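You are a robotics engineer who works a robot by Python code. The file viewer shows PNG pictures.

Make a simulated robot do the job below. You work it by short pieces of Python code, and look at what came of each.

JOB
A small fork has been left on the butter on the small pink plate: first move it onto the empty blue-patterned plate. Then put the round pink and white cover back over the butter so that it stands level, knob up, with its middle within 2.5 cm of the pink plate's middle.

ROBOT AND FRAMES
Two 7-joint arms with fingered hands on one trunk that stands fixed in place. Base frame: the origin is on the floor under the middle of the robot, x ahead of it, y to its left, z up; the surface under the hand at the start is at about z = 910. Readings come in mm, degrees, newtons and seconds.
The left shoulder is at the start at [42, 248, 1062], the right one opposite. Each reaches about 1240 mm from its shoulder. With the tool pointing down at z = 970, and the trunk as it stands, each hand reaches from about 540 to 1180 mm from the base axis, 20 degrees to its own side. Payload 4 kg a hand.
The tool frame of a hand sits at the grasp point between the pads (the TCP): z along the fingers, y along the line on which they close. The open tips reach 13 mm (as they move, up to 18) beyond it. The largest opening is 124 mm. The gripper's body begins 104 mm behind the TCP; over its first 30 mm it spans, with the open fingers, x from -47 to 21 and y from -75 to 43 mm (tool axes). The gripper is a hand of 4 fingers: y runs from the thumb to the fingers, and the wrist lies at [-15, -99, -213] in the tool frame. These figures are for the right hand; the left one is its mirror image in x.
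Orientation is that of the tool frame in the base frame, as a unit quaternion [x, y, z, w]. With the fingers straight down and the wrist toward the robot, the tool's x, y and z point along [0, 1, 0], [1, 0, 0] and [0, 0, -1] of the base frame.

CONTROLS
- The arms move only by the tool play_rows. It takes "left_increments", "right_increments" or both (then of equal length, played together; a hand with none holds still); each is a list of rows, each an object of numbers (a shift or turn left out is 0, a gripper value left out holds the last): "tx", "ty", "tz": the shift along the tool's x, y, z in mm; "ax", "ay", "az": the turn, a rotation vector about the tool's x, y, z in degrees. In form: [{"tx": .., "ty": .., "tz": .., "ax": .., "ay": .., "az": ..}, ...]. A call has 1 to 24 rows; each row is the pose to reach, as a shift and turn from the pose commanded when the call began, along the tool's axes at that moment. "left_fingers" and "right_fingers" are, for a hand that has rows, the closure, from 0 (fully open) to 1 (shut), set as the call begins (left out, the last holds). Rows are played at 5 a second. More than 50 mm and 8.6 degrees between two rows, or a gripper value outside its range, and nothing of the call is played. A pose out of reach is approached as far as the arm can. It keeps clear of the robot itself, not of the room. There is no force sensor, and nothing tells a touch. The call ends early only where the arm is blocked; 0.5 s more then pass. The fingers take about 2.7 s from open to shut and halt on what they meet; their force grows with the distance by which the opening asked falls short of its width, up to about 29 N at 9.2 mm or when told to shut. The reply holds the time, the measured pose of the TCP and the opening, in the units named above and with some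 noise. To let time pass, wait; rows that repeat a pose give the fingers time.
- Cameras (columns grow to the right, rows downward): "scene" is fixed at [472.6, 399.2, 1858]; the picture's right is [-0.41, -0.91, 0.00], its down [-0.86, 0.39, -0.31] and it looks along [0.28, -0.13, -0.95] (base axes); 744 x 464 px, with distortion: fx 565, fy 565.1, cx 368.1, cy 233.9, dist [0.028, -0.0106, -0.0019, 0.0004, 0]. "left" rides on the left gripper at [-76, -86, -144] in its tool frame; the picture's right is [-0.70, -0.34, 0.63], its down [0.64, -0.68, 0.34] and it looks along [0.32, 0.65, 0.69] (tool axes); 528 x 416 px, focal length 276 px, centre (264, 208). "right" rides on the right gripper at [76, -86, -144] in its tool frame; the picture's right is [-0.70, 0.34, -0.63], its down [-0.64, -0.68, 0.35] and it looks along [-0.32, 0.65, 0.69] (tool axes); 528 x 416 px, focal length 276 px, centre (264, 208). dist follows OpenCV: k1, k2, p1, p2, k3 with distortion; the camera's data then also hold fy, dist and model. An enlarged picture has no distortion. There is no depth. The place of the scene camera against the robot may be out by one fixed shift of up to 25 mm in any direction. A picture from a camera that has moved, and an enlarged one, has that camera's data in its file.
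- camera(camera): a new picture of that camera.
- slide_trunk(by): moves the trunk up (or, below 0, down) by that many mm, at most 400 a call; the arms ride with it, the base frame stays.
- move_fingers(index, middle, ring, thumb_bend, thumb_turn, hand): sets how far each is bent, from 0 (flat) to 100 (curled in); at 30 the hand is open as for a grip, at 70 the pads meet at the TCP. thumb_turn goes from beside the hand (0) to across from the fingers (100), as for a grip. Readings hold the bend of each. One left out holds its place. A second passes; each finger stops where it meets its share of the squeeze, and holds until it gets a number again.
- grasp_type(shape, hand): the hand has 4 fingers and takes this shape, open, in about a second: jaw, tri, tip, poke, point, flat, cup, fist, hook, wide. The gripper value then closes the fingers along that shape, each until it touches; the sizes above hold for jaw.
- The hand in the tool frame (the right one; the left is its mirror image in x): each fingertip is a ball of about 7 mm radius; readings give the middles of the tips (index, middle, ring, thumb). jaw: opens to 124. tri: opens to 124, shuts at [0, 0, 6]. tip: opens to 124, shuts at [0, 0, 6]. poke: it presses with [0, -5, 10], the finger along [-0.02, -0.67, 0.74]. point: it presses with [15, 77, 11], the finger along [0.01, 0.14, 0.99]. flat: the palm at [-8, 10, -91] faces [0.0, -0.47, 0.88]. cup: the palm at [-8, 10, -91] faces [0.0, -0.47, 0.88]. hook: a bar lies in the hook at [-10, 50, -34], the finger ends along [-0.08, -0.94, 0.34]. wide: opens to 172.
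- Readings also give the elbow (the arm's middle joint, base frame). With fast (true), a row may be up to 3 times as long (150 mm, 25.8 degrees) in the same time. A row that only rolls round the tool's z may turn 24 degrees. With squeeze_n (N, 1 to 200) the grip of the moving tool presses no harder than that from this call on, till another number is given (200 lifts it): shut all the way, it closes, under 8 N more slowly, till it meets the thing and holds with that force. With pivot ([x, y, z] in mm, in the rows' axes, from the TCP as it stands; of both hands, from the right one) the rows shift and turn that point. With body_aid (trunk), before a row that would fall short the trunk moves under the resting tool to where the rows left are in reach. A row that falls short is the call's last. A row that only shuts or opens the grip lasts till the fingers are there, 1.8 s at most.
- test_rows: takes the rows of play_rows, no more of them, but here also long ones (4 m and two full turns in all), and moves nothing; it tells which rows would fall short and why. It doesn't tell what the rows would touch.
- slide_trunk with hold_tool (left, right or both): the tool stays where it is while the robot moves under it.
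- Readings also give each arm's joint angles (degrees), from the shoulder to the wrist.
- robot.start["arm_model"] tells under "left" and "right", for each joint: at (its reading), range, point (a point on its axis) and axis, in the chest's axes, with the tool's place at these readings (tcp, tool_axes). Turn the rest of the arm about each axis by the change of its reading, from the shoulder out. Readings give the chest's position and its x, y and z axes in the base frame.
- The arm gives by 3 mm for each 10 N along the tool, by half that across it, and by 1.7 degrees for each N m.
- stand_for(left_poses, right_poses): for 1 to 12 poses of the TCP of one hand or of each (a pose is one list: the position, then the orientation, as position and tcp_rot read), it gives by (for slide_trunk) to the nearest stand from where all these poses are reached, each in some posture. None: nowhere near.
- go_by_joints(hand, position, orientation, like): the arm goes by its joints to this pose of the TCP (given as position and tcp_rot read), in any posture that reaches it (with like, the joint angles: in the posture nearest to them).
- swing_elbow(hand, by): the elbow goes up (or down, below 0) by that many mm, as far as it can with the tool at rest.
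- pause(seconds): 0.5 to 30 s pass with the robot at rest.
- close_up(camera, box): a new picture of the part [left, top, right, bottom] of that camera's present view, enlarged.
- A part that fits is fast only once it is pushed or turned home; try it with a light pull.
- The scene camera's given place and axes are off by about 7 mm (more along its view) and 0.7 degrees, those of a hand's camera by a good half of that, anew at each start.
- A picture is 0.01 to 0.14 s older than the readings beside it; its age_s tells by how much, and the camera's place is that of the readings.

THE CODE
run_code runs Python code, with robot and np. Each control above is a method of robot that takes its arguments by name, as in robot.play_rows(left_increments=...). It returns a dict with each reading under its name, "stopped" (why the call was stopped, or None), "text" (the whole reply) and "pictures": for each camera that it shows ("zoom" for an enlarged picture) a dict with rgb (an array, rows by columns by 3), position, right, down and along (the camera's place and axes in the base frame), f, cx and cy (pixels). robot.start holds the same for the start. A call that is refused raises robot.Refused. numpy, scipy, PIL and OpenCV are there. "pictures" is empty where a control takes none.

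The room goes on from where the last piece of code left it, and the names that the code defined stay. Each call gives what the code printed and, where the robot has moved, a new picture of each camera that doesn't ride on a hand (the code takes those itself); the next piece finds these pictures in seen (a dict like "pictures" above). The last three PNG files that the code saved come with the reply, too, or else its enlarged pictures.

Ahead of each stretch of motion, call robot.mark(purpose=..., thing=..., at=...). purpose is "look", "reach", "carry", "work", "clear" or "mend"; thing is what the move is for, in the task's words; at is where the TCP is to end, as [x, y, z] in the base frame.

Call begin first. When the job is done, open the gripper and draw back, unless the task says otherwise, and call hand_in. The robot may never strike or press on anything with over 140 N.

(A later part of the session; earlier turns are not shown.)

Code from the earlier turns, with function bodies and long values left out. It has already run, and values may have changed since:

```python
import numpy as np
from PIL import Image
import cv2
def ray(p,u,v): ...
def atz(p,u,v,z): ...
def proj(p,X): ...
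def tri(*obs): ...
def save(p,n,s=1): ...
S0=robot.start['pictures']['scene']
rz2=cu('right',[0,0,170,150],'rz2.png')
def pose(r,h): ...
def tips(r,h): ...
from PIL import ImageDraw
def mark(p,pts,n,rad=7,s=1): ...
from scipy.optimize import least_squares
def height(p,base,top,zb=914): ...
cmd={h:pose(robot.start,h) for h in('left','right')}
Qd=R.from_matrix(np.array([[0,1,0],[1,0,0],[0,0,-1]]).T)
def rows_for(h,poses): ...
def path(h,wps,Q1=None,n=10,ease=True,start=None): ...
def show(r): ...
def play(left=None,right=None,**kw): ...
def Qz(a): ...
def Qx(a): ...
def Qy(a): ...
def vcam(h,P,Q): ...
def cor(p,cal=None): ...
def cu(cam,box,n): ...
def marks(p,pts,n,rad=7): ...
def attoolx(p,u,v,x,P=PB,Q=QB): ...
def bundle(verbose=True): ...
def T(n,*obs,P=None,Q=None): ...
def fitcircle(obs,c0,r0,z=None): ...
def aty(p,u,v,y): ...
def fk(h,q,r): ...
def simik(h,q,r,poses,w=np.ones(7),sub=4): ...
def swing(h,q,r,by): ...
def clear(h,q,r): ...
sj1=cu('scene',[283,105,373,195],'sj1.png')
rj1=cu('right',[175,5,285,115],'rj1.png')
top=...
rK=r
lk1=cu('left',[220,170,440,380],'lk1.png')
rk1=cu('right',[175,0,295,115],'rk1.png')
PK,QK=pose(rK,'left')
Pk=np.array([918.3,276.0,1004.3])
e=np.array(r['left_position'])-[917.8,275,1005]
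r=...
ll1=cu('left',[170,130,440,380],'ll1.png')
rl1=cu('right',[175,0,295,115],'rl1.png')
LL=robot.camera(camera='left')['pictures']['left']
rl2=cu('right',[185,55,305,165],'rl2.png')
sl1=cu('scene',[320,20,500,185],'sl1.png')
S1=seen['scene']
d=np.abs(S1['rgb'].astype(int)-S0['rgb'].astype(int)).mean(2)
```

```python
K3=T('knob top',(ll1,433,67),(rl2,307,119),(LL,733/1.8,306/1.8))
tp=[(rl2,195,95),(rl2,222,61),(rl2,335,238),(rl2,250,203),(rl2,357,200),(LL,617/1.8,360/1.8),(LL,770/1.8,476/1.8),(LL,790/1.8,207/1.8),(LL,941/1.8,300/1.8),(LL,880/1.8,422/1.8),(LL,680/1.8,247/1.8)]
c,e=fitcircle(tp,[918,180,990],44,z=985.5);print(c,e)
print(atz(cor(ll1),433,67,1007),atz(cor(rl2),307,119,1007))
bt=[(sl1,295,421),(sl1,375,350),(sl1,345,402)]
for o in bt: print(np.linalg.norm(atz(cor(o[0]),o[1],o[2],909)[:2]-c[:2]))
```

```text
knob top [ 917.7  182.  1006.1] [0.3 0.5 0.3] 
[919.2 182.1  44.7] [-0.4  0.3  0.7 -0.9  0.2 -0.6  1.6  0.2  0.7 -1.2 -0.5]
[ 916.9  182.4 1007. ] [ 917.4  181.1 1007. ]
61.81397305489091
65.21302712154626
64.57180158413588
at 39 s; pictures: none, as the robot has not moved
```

```python
robot.mark(purpose='mend',thing='round pink and white cover',at=[917,182,1004])
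Pk=np.array([917.0,183.0,1003.8])
pl=path('left',[[917.5,262,1025],[917,222,1043],[917,188,1036],[917,183,1020],Pk],Qd,14)
print([p.round().tolist() for p,_ in pl])
r=play(pl,left_fingers=0.66,squeeze_n=6);rM=r
lm1=cu('left',[200,180,350,330],'lm1.png')
rm1=cu('right',[215,50,295,115],'rm1.png')
```

```text
[[918.0, 273.0, 1009.0], [918.0, 269.0, 1016.0], [918.0, 264.0, 1023.0], [917.0, 256.0, 1030.0], [917.0, 247.0, 1036.0], [917.0, 236.0, 1040.0], [917.0, 223.0, 1043.0], [917.0, 209.0, 1044.0], [917.0, 197.0, 1042.0], [917.0, 188.0, 1036.0], [917.0, 184.0, 1027.0], [917.0, 183.0, 1017.0], [917.0, 183.0, 1010.0], [917.0, 183.0, 1004.0]]
t 43.1 stopped None
left [ 918.   180.8 1004.1] err [ 1.  -2.2  0.3] rot err [0.2 0.2 0.3] w 40.7 [56.0, 56.0, 95.0, 57.0, 100.0] [[-8.6, 29.5, 5.8], [9.5, 28.0, 5.2], [24.7, -10.0, -66.4], [-0.1, -28.2, 6.7]] elbow [448.2, 508.6, 1254.8] j [-53.0, 146.3, 65.3, 84.8, 83.9, -60.0, 54.8]
right [ 733.9 -103.3 1111.3] err [ 3.9 -3.3  1.3] rot err [-0.3 -0.1 -0.3] w 123.9 [30.0, 30.0, 30.0, 30.0, 98.0] [[8.1, 68.6, 5.4], [-8.8, 68.7, 4.6], [-25.7, 70.4, 0.2], [-0.5, -69.2, 1.4]] elbow [462.4, -556.9, 1104.0] j [102.8, 39.6, -63.1, 102.7, -93.1, 82.9, -161.0]
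at 43 s; pictures: scene, lm1.png, rm1.png
```

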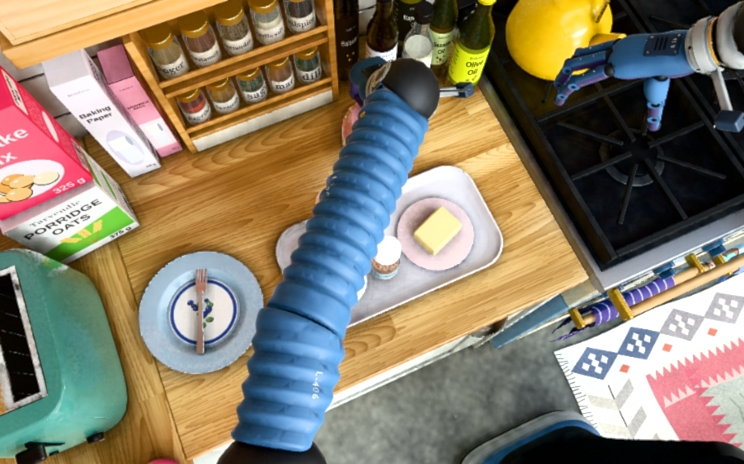

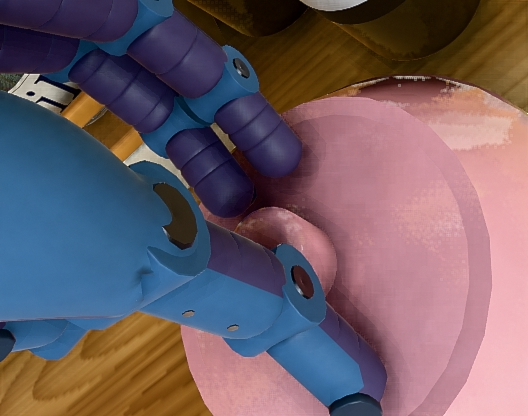

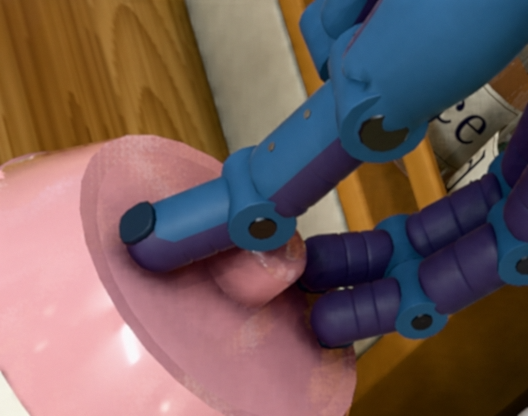

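```python
PM,QM=pose(rM,'left')
for n,a,b in[('thumb IP pin',(302,281),(262,227)),('thumb MCP pin',(176,215),(380,133)),('idx DIP pin',(241,67),(421,321)),('idx ball',(273,149),(338,320)),('mid ball',(227,190),(328,263)),('thumb ball',(355,378),(160,240)),('nail',(356,407),(137,222))]:
    T(n,(lm1,*a),(rm1,*b),P=PM,Q=QM)
    print('   ',[ (x,attoolx(lm1,*a,x,PM,QM)[1:],attoolx(rm1,*b,x,PM,QM)[1:]) for x in ([-9,-12] if 'thumb' in n and 'pin' in n else [-16] if 'pin' in n else [-9] if 'idx' in n else [9] if 'mid' in n else [0])])
def circ(p,C,rad,d,col=(0,255,0)):
    pts=[tuple(proj(cor(p),np.array(C)+[rad*np.cos(a),rad*np.sin(a),0])) for a in np.linspace(0,2*np.pi,40)];d.line(pts,fill=col)
for p,n in((lm1,'lm1.png'),(rm1,'rm1.png')):
    marks(p,tips(rM,'left'),n);im=Image.open(n);d=ImageDraw.Draw(im)
    circ(p,[918.3,182,1004],11.5,d);circ(p,[918.3,182,988],10,d);circ(p,[919.2,182.1,985.5],44.7,d);im=im.resize((950,748),Image.LANCZOS);im.save(n)
```

```text
thumb IP pin [ 901.9  171.4 1015.8] [0.4 0.4] ('tool', array([ -9.3, -16.2, -11.6]))
    [(-9, array([-16.5, -11.7]), array([-15.3, -11.1])), (-12, array([-19.6, -17.5]), array([-18.4, -13.7]))]
thumb MCP pin [ 904.9  167.7 1054.7] [0.4 0.4] ('tool', array([-12.9, -13.3, -50.6]))
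    [(-9, array([ -9.5, -45.4]), array([ -8.5, -47.6])), (-12, array([-12.9, -49.7]), array([-11.7, -49.8]))]
idx DIP pin [ 963.7  166.3 1008.3] [0.2 0.2] ('tool', array([-14.7,  45.6,  -4.4]))
    [(-16, array([43.2, -7.1]), array([43.6, -5.5]))]
idx ball [950.8 176.1 990.9] [0.5 0.5] ('tool', array([-4.9, 32.8, 13.1]))
    [(-9, array([25.2,  3.7]), array([28.6,  9.4]))]
mid ball [947.7 190.9 995.3] [1.3 1.3] ('tool', array([10. , 29.8,  8.8]))
    [(9, array([26.5,  5.8]), array([30.6,  8.5]))]
thumb ball [887.9 179.9 994.8] [0.8 0.8] ('tool', array([ -0.8, -30.1,   9.4]))
    [(0, array([-30.5,   9.6]), array([-28.2,  10.8]))]
nail [882.7 183.3 994.2] [0.2 0.2] ('tool', array([  2.7, -35.2,  10. ]))
    [(0, array([-37.1,   4.6]), array([-37.5,   7.8]))]
at 43 s; pictures: lm1.png, rm1.png
```

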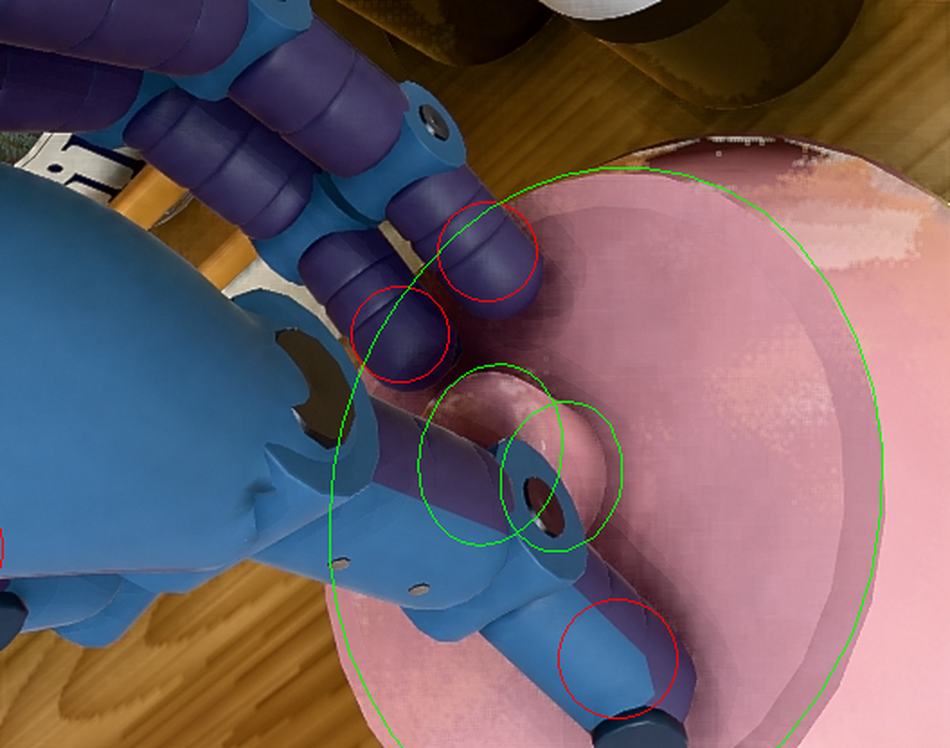

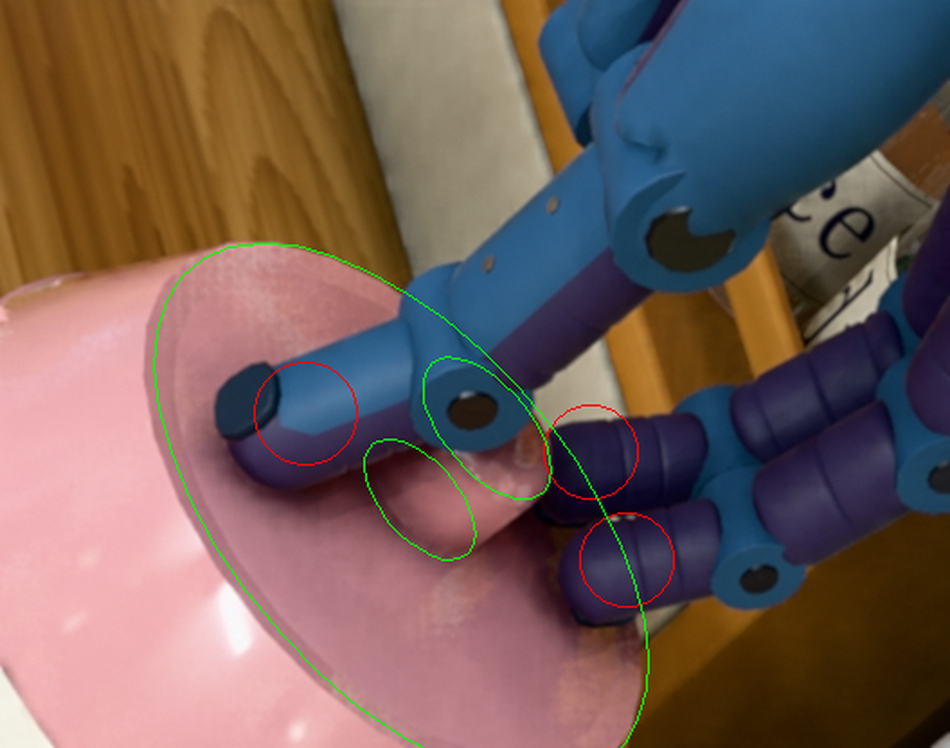

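```python
Pk2=cmd['left'][0]+np.array([914.8,182.2,1006.3])-np.array(rM['left_position'])
r=play([(Pk2,Qd)]*6,left_fingers=0.83,squeeze_n=6);rN=r
ln1=cu('left',[200,180,350,330],'ln1.png')
rn1=cu('right',[215,50,295,115],'rn1.png')
```

```text
t 44.8 stopped None
left [ 914.6  182.4 1005.9] err [ 0.8 -2.  -0.1] rot err [0.2 0.2 0.3] w 21.2 [63.0, 64.0, 100.0, 63.0, 100.0] [[-8.3, 19.2, 5.4], [8.9, 18.8, 4.5], [24.3, -7.6, -76.1], [0.1, -18.5, 7.0]] elbow [448.7, 512.5, 1257.2] j [-52.7, 146.0, 65.2, 85.3, 83.9, -60.1, 54.9]
right [ 734.1 -103.2 1111.2] err [ 4.1 -3.2  1.2] rot err [-0.3 -0.1 -0.3] w 123.9 [30.0, 30.0, 30.0, 30.0, 98.0] [[8.1, 68.6, 5.4], [-8.8, 68.7, 4.6], [-25.7, 70.4, 0.2], [-0.5, -69.2, 1.4]] elbow [462.4, -556.9, 1104.0] j [102.8, 39.6, -63.1, 102.7, -93.1, 82.9, -161.0]
at 45 s; pictures: scene, ln1.png, rn1.png
```

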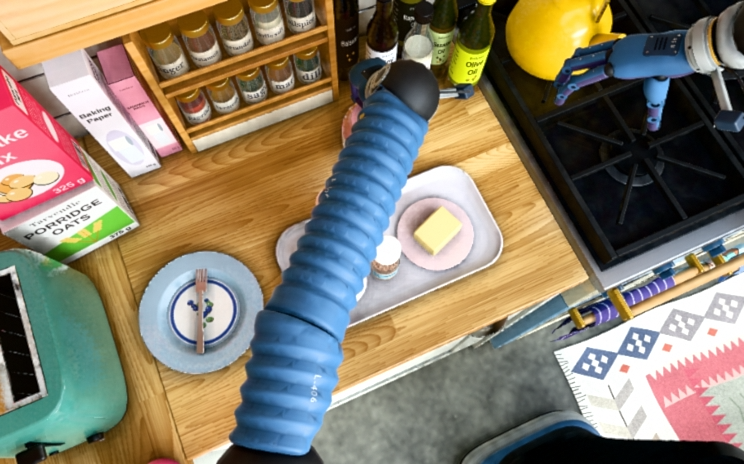

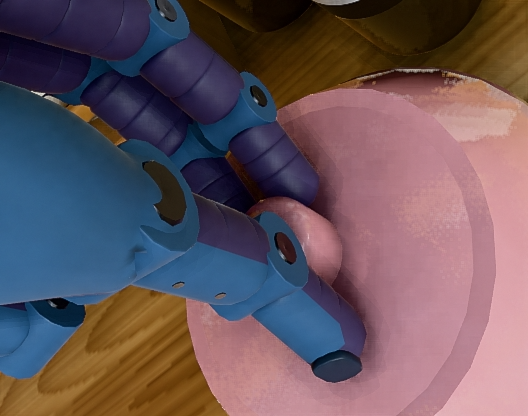

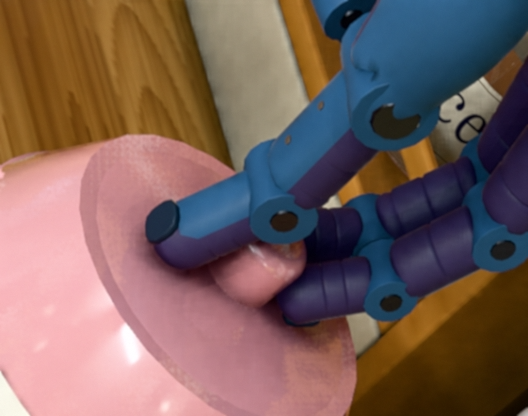

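```python
r=play([(Pk2,Qd)]*3,left_fingers=0.885,squeeze_n=7);rO=r
lo1=cu('left',[200,180,350,330],'lo1.png')
ro1=cu('right',[215,50,295,115],'ro1.png')
```

```text
t 45.9 stopped None
left [ 914.5  182.4 1006.2] err [ 0.7 -2.   0.2] rot err [0.2 0.2 0.3] w 19.9 [63.0, 64.0, 100.0, 64.0, 100.0] [[-7.8, 16.7, 4.9], [9.2, 17.1, 4.5], [23.2, -6.7, -79.5], [0.1, -17.0, 6.7]] elbow [448.7, 512.5, 1257.2] j [-52.7, 146.0, 65.3, 85.3, 83.9, -60.1, 54.9]
right [ 733.9 -103.2 1111.3] err [ 3.9 -3.2  1.3] rot err [-0.3 -0.1 -0.3] w 123.9 [30.0, 30.0, 30.0, 30.0, 98.0] [[8.1, 68.6, 5.4], [-8.8, 68.7, 4.6], [-25.7, 70.4, 0.2], [-0.5, -69.2, 1.4]] elbow [462.4, -556.9, 1104.0] j [102.8, 39.6, -63.1, 102.7, -93.1, 82.9, -161.0]
at 46 s; pictures: scene, lo1.png, ro1.png
```

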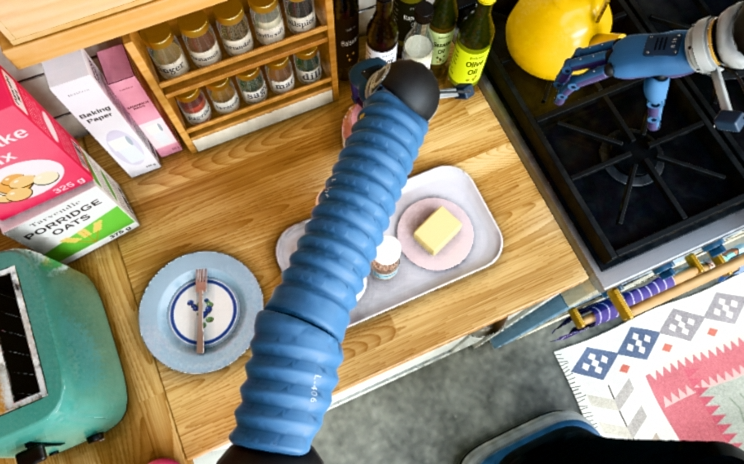

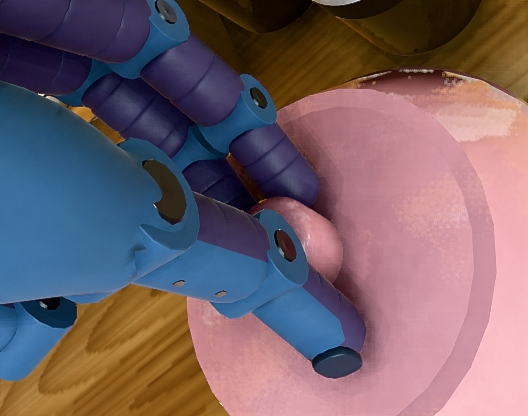

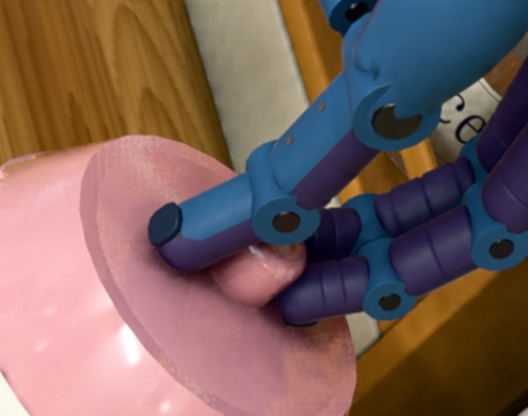

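```python
robot.mark(purpose='carry',thing='round pink and white cover',at=[707,164,1017])
r=play(path('left',[Pk2+[0,0,16]],Qd,5),squeeze_n=9);rP=r
lp1=cu('left',[200,180,350,330],'lp1.png')
rp1=cu('right',[185,45,305,165],'rp1.png')
```

```text
t 47.3 stopped None
left [ 911.8  184.  1021.8] err [-2.  -0.4 -0.2] rot err [0.2 0.2 0.3] w 19.6 [63.0, 64.0, 100.0, 64.0, 100.0] [[-8.8, 16.2, 4.9], [9.2, 17.1, 4.5], [24.0, -5.6, -79.4], [-0.4, -16.6, 6.8]] elbow [439.3, 510.3, 1267.5] j [-51.6, 145.9, 65.5, 85.2, 85.0, -60.9, 54.1]
right [ 734.1 -103.1 1111.3] err [ 4.1 -3.1  1.3] rot err [-0.3 -0.1 -0.3] w 123.9 [30.0, 30.0, 30.0, 30.0, 98.0] [[8.1, 68.6, 5.4], [-8.8, 68.7, 4.6], [-25.7, 70.4, 0.2], [-0.5, -69.2, 1.4]] elbow [462.8, -553.9, 1101.6] j [102.8, 39.6, -63.1, 102.8, -93.1, 82.9, -161.0]
at 47 s; pictures: scene, lp1.png, rp1.png
```

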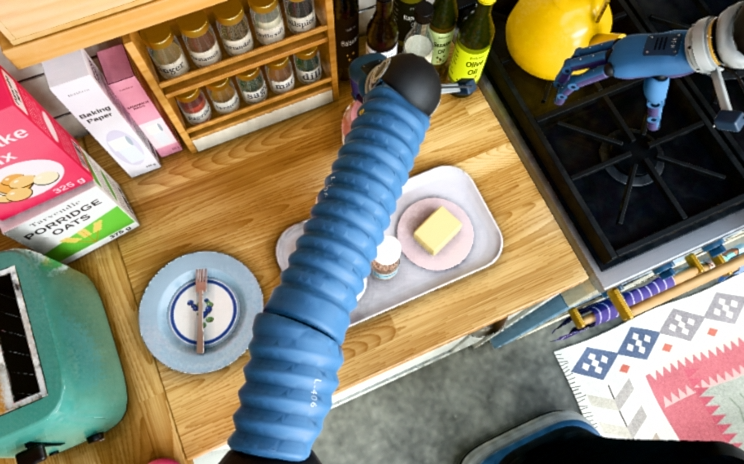

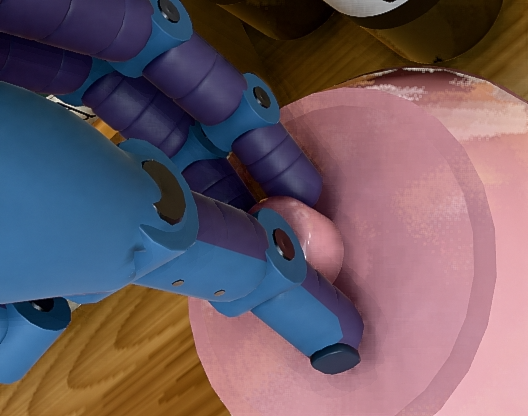

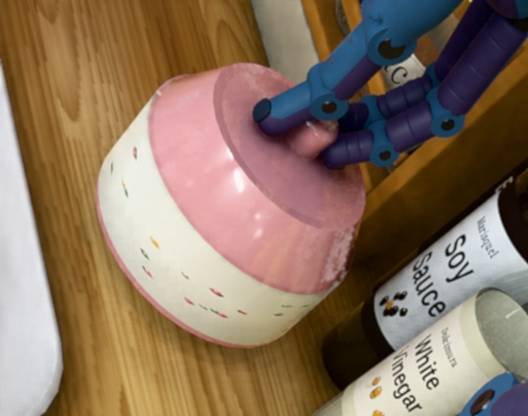

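```python
Pt=np.array([707.2,165.0,1058.])
pl=path('left',[[895,179,1058],[820,166,1082],[740,163,1079],Pt],Qd,18)
print([p.round().tolist() for p,_ in pl])
t=robot.test_rows(left_increments=rows_for('left',pl+[(Pt-[0,0,45],Qd)]))['text'];print(t)
print(simik('left',rP['left_joint angles'],rP,pl,sub=2)[-1])
if 'every row' in t:
    r=play(pl);rQ=r
    LQ=robot.camera(camera='left')['pictures']['left'];LQ['cam']='left';save(LQ,'lq.png',1.8)
    rq1=cu('right',[20,0,220,170],'rq1.png')
    sq1=cu('scene',[365,170,515,290],'sq1.png')
```

```text
[[911.0, 183.0, 1030.0], [907.0, 182.0, 1039.0], [902.0, 181.0, 1049.0], [894.0, 179.0, 1059.0], [884.0, 177.0, 1067.0], [871.0, 174.0, 1073.0], [856.0, 171.0, 1077.0], [839.0, 168.0, 1080.0], [821.0, 166.0, 1082.0], [803.0, 164.0, 1084.0], [786.0, 163.0, 1085.0], [770.0, 163.0, 1085.0], [756.0, 163.0, 1084.0], [742.0, 163.0, 1080.0], [731.0, 163.0, 1075.0], [722.0, 164.0, 1069.0], [714.0, 165.0, 1063.0], [707.0, 165.0, 1058.0]]
every row is in reach
left fingertips at the last pose, as now bent (base frame): [[724.0, 155.0, 1008.0], [724.0, 173.0, 1009.0], [701.0, 188.0, 1093.0], [691.0, 164.0, 1006.0]]
(array([-40.6, 135.1,  65.6, 114.2,  82.8, -68.8,  70.2]), array([ 353.5,  587.3, 1302. ]))
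t 51.3 stopped None
left [ 707.1  164.7 1057.9] err [-0.1 -0.3 -0.1] rot err [0.2 0.  0.3] w 19.6 [63.0, 64.0, 100.0, 64.0, 100.0] [[-8.8, 16.2, 4.9], [7.8, 17.5, 5.4], [24.0, -5.6, -79.4], [-1.0, -15.8, 6.9]] elbow [352.9, 588.1, 1304.8] j [-40.5, 135.4, 66.3, 114.5, 82.8, -69.8, 71.0]
right [ 733.2 -102.5 1112.7] err [ 3.2 -2.5  2.7] rot err [-0.3 -0.1 -0.3] w 123.9 [30.0, 30.0, 30.0, 30.0, 98.0] [[8.1, 68.6, 5.4], [-8.8, 68.7, 4.6], [-25.7, 70.4, 0.2], [-0.5, -69.2, 1.4]] elbow [461.0, -552.5, 1101.5] j [102.7, 39.6, -63.1, 102.7, -93.2, 82.8, -161.1]
at 51 s; pictures: scene, lq.png, rq1.png, sq1.png
```

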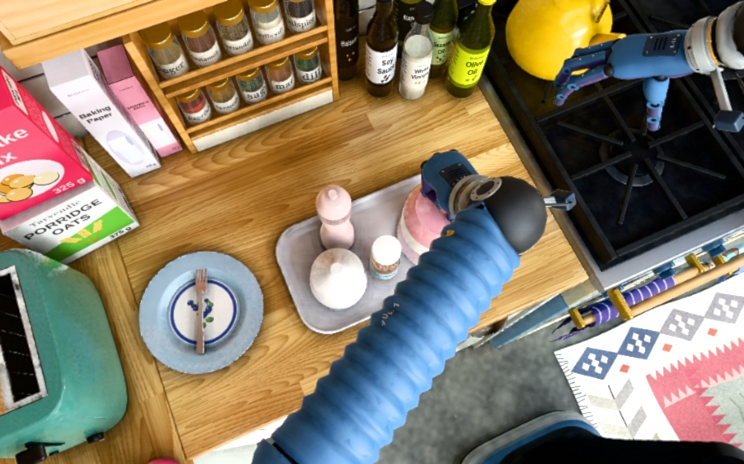

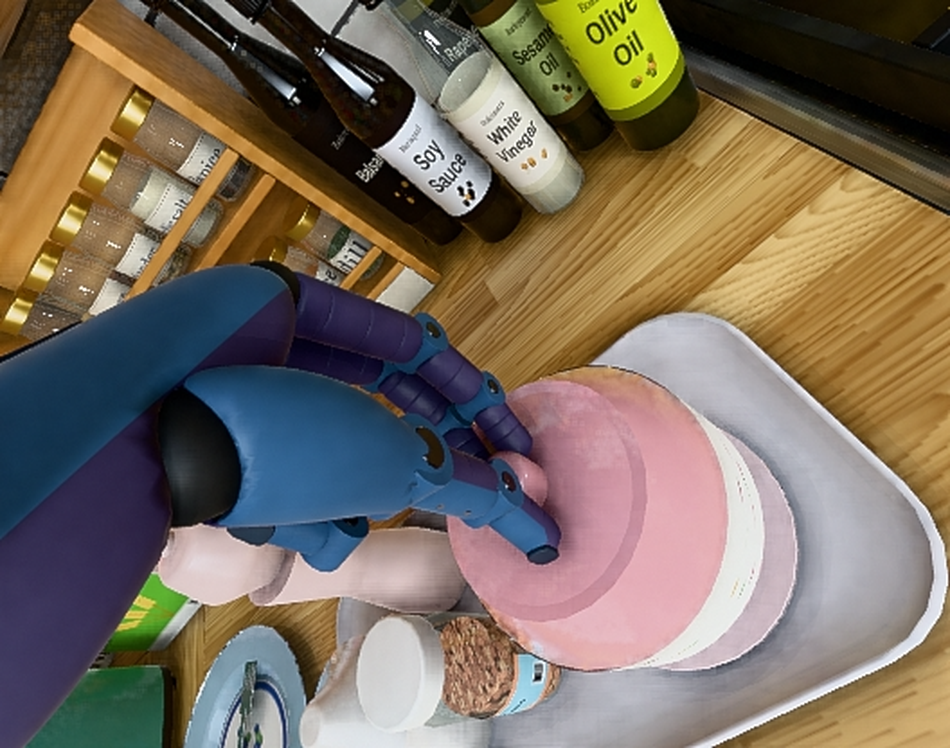

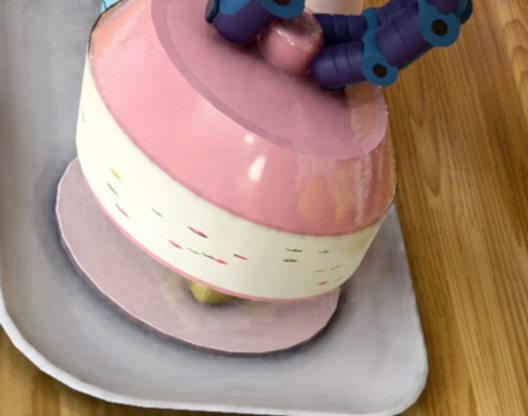

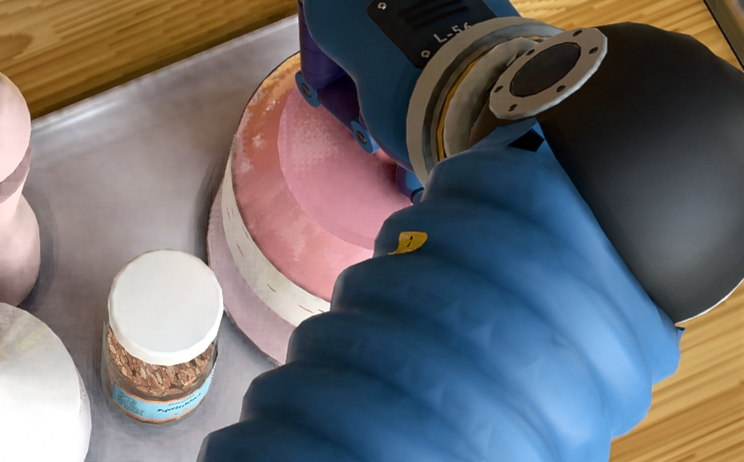

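```python
def fitfix(obs,c0,rad):
    s=least_squares(lambda x:[np.linalg.norm(atz(cor(p),u,v,x[2])[:2]-x[:2])-rad for p,u,v in obs],c0);return s.x,np.round(s.fun,1)
f=1/1.8
bot2=[(rq1,78,160),(rq1,110,221),(rq1,170,270),(rq1,270,301),(rq1,330,293),(LQ,764*f,520*f),(LQ,745*f,600*f),(LQ,700*f,647*f),(LQ,750*f,465*f),(sq1,226,240),(sq1,250,288),(sq1,290,322)]
print('cover bottom',fitfix(bot2,[710,164,960],61))
pk2=[(rq1,57,205),(rq1,100,285),(rq1,180,338),(rq1,260,353),(rq1,330,322),(LQ,797*f,550*f),(LQ,780*f,620*f),(LQ,720*f,668*f),(LQ,770*f,470*f),(sq1,208,240),(sq1,225,308),(sq1,270,357)]
print('plate',fitfix(pk2,[710,164,920],65.2))
tp2=[(rq1,160,38),(rq1,240,125),(rq1,340,159),(rq1,386,125),(LQ,647*f,490*f),(LQ,545*f,621*f),(LQ,560*f,380*f),(LQ,620*f,580*f),(sq1,279,145),(sq1,310,218),(sq1,360,246)]
print('cover top',fitfix(tp2,[710,164,1036],44.7))
```

```text
cover bottom (array([711.4, 163.6, 960.8]), array([ 0.3, -0.1, -0.5, -1.2,  0.8,  1.1, -0.5, -0.5,  2.7,  1. ,  1.1,
        0.4]))
plate (array([710.4, 164.1, 920. ]), array([-0.1, -1.7, -0.7,  0.5,  1.6,  0.9,  1.1,  0.9,  1.6,  0.2,  1. ,
        1.3]))
cover top (array([ 710.5,  164. , 1040.9]), array([-1.4, -0.5,  0.3,  0.6,  0.8, -0.3,  0.4,  1.2, -0.5,  1. ,  0.8]))
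at 51 s; pictures: none, as the robot has not moved
```

```python
Pd=np.array([706.6,165.2,1015.5])
r=play(path('left',[Pd],Qd,8));rR=r
lr1=cu('left',[200,180,350,330],'lr1.png')
rr1=cu('right',[20,0,220,170],'rr1.png')
```

```text
t 53.1 stopped None
left [ 705.5  163.7 1015.7] err [-1.1 -1.5  0.2] rot err [-0.1  0.1  0.4] w 19.6 [63.0, 64.0, 100.0, 64.0, 100.0] [[-8.8, 16.2, 4.9], [7.8, 17.5, 5.4], [24.0, -5.6, -79.4], [-1.0, -15.8, 6.9]] elbow [357.9, 591.3, 1286.8] j [-42.8, 135.0, 64.8, 116.7, 79.0, -68.2, 74.0]
right [ 733.2 -102.6 1112.7] err [ 3.2 -2.6  2.7] rot err [-0.3 -0.1 -0.3] w 123.9 [30.0, 30.0, 30.0, 30.0, 98.0] [[8.1, 68.6, 5.4], [-8.8, 68.7, 4.6], [-25.7, 70.4, 0.2], [-0.5, -69.2, 1.4]] elbow [461.0, -552.5, 1101.5] j [102.7, 39.6, -63.1, 102.7, -93.2, 82.8, -161.1]
at 53 s; pictures: scene, lr1.png, rr1.png
```

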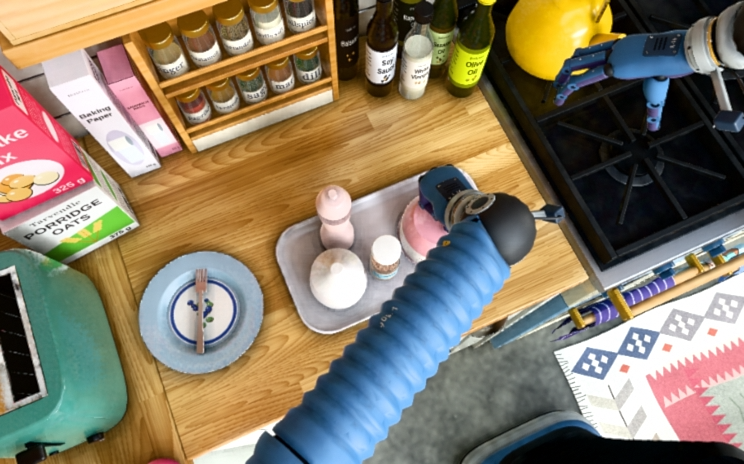

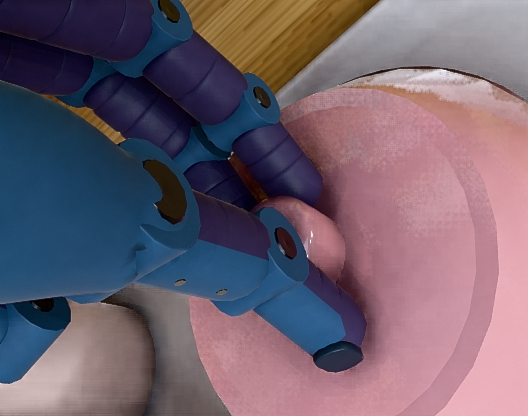

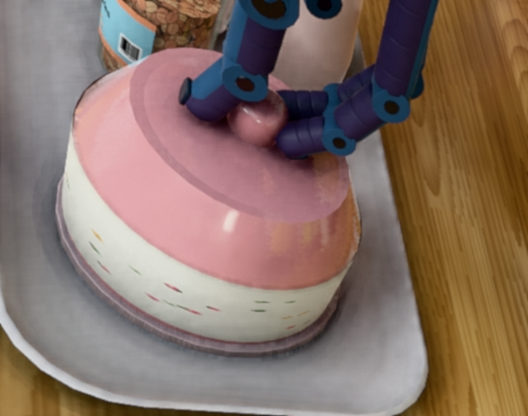

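```python
sr1=cu('scene',[385,190,465,275],'sr1.png')
rr2=cu('right',[30,70,160,155],'rr2.png')
tp3=[(rr1,130,85),(rr1,175,47),(rr1,200,180),(rr1,300,222),(rr1,350,185),(lr1,498,265),(lr1,350,87),(lr1,190,315),(lr1,440,122),(lr1,470,380)]
print('cover top',fitfix(tp3,[710,164,1000],44.7))
```

```text
cover top (array([708.6, 164.4, 999.4]), array([-0.8, -0.4, -4.5,  0.8,  1. ,  1.3, -1.4, -1.7, -0.6,  2.8]))
at 53 s; pictures: sr1.png, rr2.png
```

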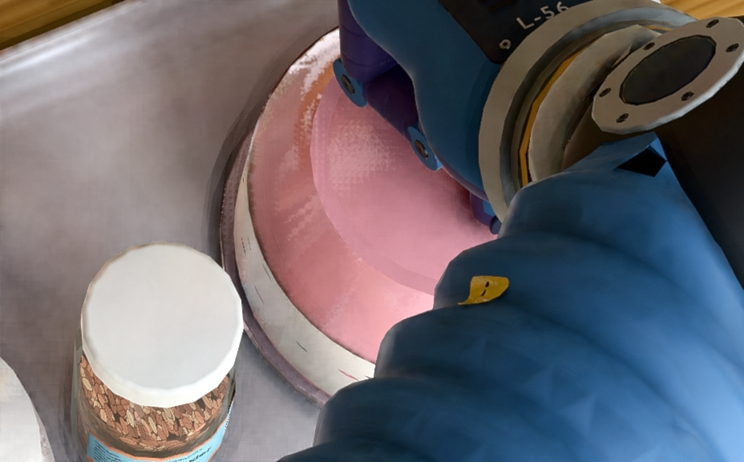

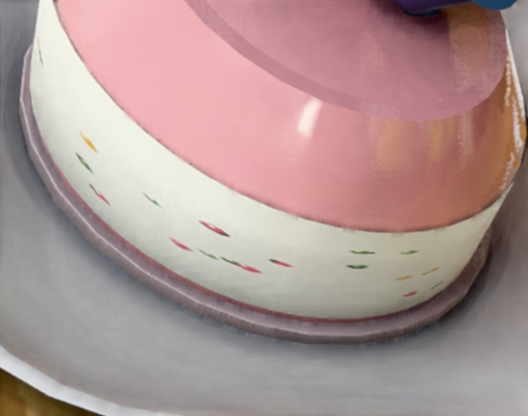

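```python
Pe=np.array([655,150,1150.])
pl=path('left',[Pd+[0,0,45],Pd+[-15,-5,95],Pe],Qd,11)
o=simik('left',rR['left_joint angles'],rR,pl,sub=2);print(o[-1],min(clear('left',q,rR) for q,_ in o))
print(robot.test_rows(left_increments=rows_for('left',pl))['text'])
robot.mark(purpose='clear',thing='round pink and white cover',at=[655,150,1150])
r=play([(Pd,Qd)],left_fingers=0.62)
if r['left_gripper_width']>38:
    r=play(pl,left_fingers=0.0);rS=r
LS=robot.camera(camera='left')['pictures']['left'];LS['cam']='left';save(LS,'ls.png',1.8)
rs1=cu('right',[20,0,220,170],'rs1.png')
ss1=cu('scene',[365,170,515,290],'ss1.png')
```

```text
(array([-34.3, 135.2,  70.4, 114.8,  91. , -75.5,  68.8]), array([ 322.4,  585.1, 1337.2])) 68.75285192985095
every row is in reach
left fingertips at the last pose, as now bent (base frame): [[672.0, 139.0, 1145.0], [672.0, 156.0, 1145.0], [649.0, 172.0, 1230.0], [639.0, 147.0, 1143.0]]
t 54.6 stopped None
left [ 705.6  164.2 1015.2] err [-1.  -1.  -0.3] rot err [0.1 0.1 0.4] w 46.7 [55.0, 55.0, 95.0, 55.0, 100.0] [[-9.1, 30.8, 3.9], [8.1, 29.9, 4.3], [23.7, -9.6, -68.1], [-0.2, -32.0, 7.1]] elbow [359.7, 589.9, 1288.1] j [-42.8, 135.0, 64.7, 116.7, 78.9, -68.1, 74.0]
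right [ 733.2 -102.6 1112.7] err [ 3.2 -2.6  2.7] rot err [-0.3 -0.1 -0.3] w 123.9 [30.0, 30.0, 30.0, 30.0, 98.0] [[8.1, 68.6, 5.4], [-8.8, 68.7, 4.6], [-25.7, 70.4, 0.2], [-0.5, -69.2, 1.4]] elbow [461.0, -552.5, 1101.5] j [102.7, 39.6, -63.1, 102.7, -93.2, 82.8, -161.1]
t 57.2 stopped None
left [ 655.9  148.6 1149.9] err [ 0.9 -1.4 -0.1] rot err [0.1 0.1 0.4] w 117.1 [30.0, 30.0, 95.0, 23.0, 98.0] [[-9.2, 69.1, 4.9], [7.5, 68.9, 5.2], [24.3, -10.3, -67.3], [-0.2, -68.8, 1.2]] elbow [321.4, 586.9, 1342.4] j [-34.2, 135.7, 70.8, 115.0, 91.0, -76.1, 69.7]
right [ 733.2 -102.9 1112.7] err [ 3.2 -2.9  2.7] rot err [-0.3 -0.1 -0.3] w 123.9 [30.0, 30.0, 30.0, 30.0, 98.0] [[8.1, 68.6, 5.4], [-8.8, 68.7, 4.6], [-25.7, 70.4, 0.2], [-0.5, -69.2, 1.4]] elbow [460.9, -554.0, 1103.5] j [102.4, 39.6, -63.2, 102.7, -93.3, 82.7, -161.1]
at 58 s; pictures: scene, ls.png, rs1.png, ss1.png
```

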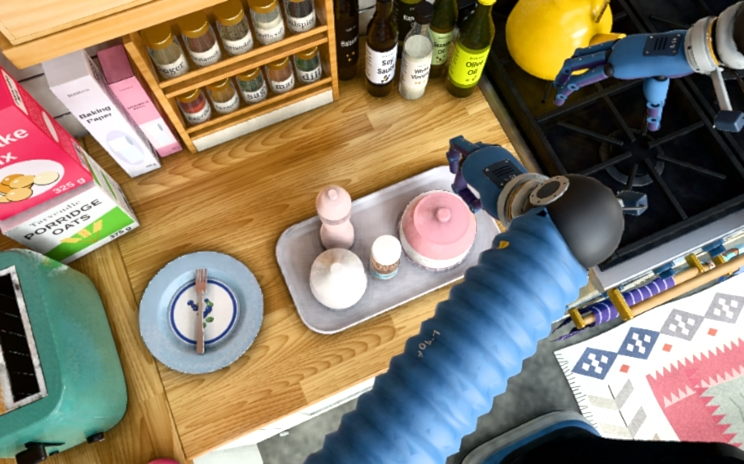

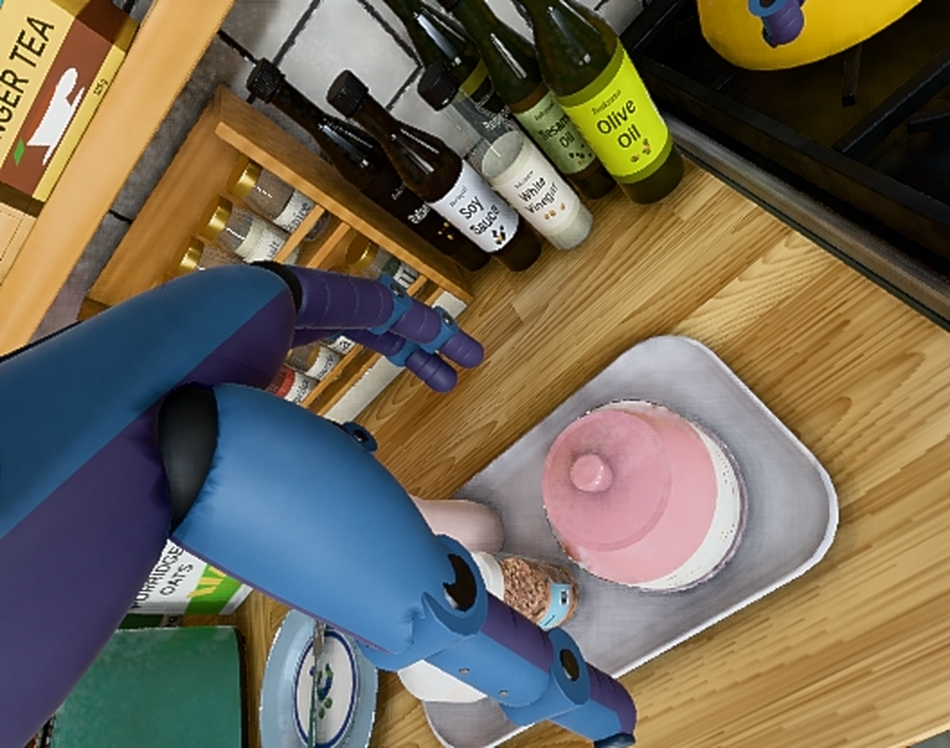

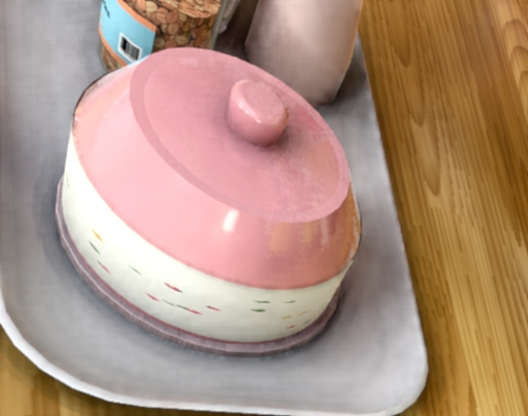

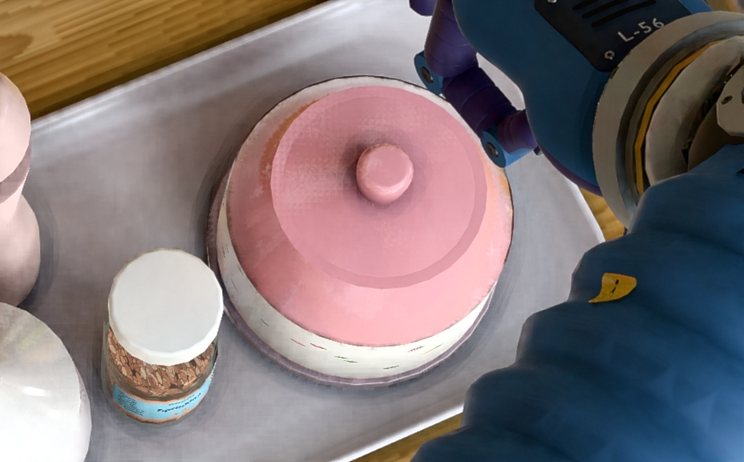

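```python
T('knob',(ss1,386,169),(rs1,262,97),(LS,586*f,472*f))
print('cover top',fitfix([(ss1,271,185),(ss1,487,190),(ss1,380,288),(ss1,380,85),(rs1,130,85),(rs1,175,47),(rs1,300,222),(rs1,350,185),(LS,671*f,480*f),(LS,600*f,551*f),(LS,544*f,490*f)],[710,164,1000],44.7))
print('plate',fitfix([(ss1,208,240),(ss1,225,308),(ss1,270,357),(ss1,370,385),(ss1,450,355),(rs1,57,205),(rs1,260,353),(LS,746*f,510*f)],[710,164,920],65.2))
S2=seen['scene']
d=np.abs(cv2.GaussianBlur(S2['rgb'],(5,5),0).astype(int)-cv2.GaussianBlur(S0['rgb'],(5,5),0).astype(int)).max(2)
Image.fromarray(np.clip(d*3,0,255).astype(np.uint8)).save('diff.png')
st=cu('scene',[125,240,280,385],'st.png')
```

```text
knob [ 708.   164.1 1020.9] [1.2 1.1 0.7] 
cover top (array([708.9, 163.9, 998.8]), array([-0.1,  0.3,  1. , -0.7, -0.5,  0.6, -0.1,  0.8, -0.9, -0.9, -1.1]))
plate (array([710. , 164.6, 917.6]), array([-0.2,  0. , -0.1,  0.3,  0.7, -0.6,  0.1, -0.6]))
at 60 s; pictures: diff.png, st.png
```

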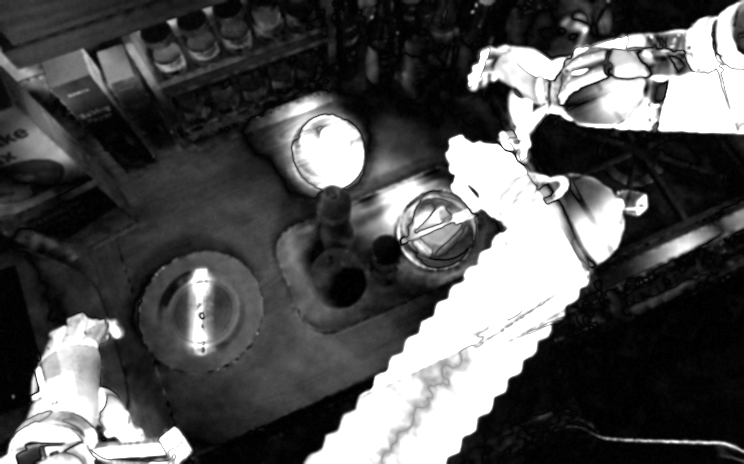

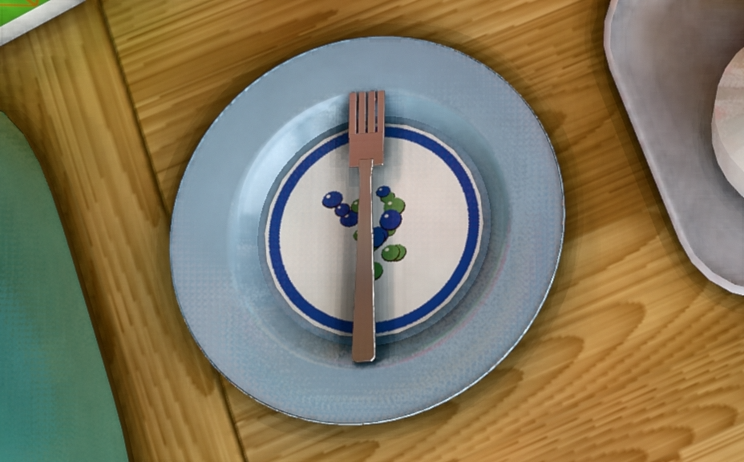

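Request:
hand_in()

```text
Handed in.
```

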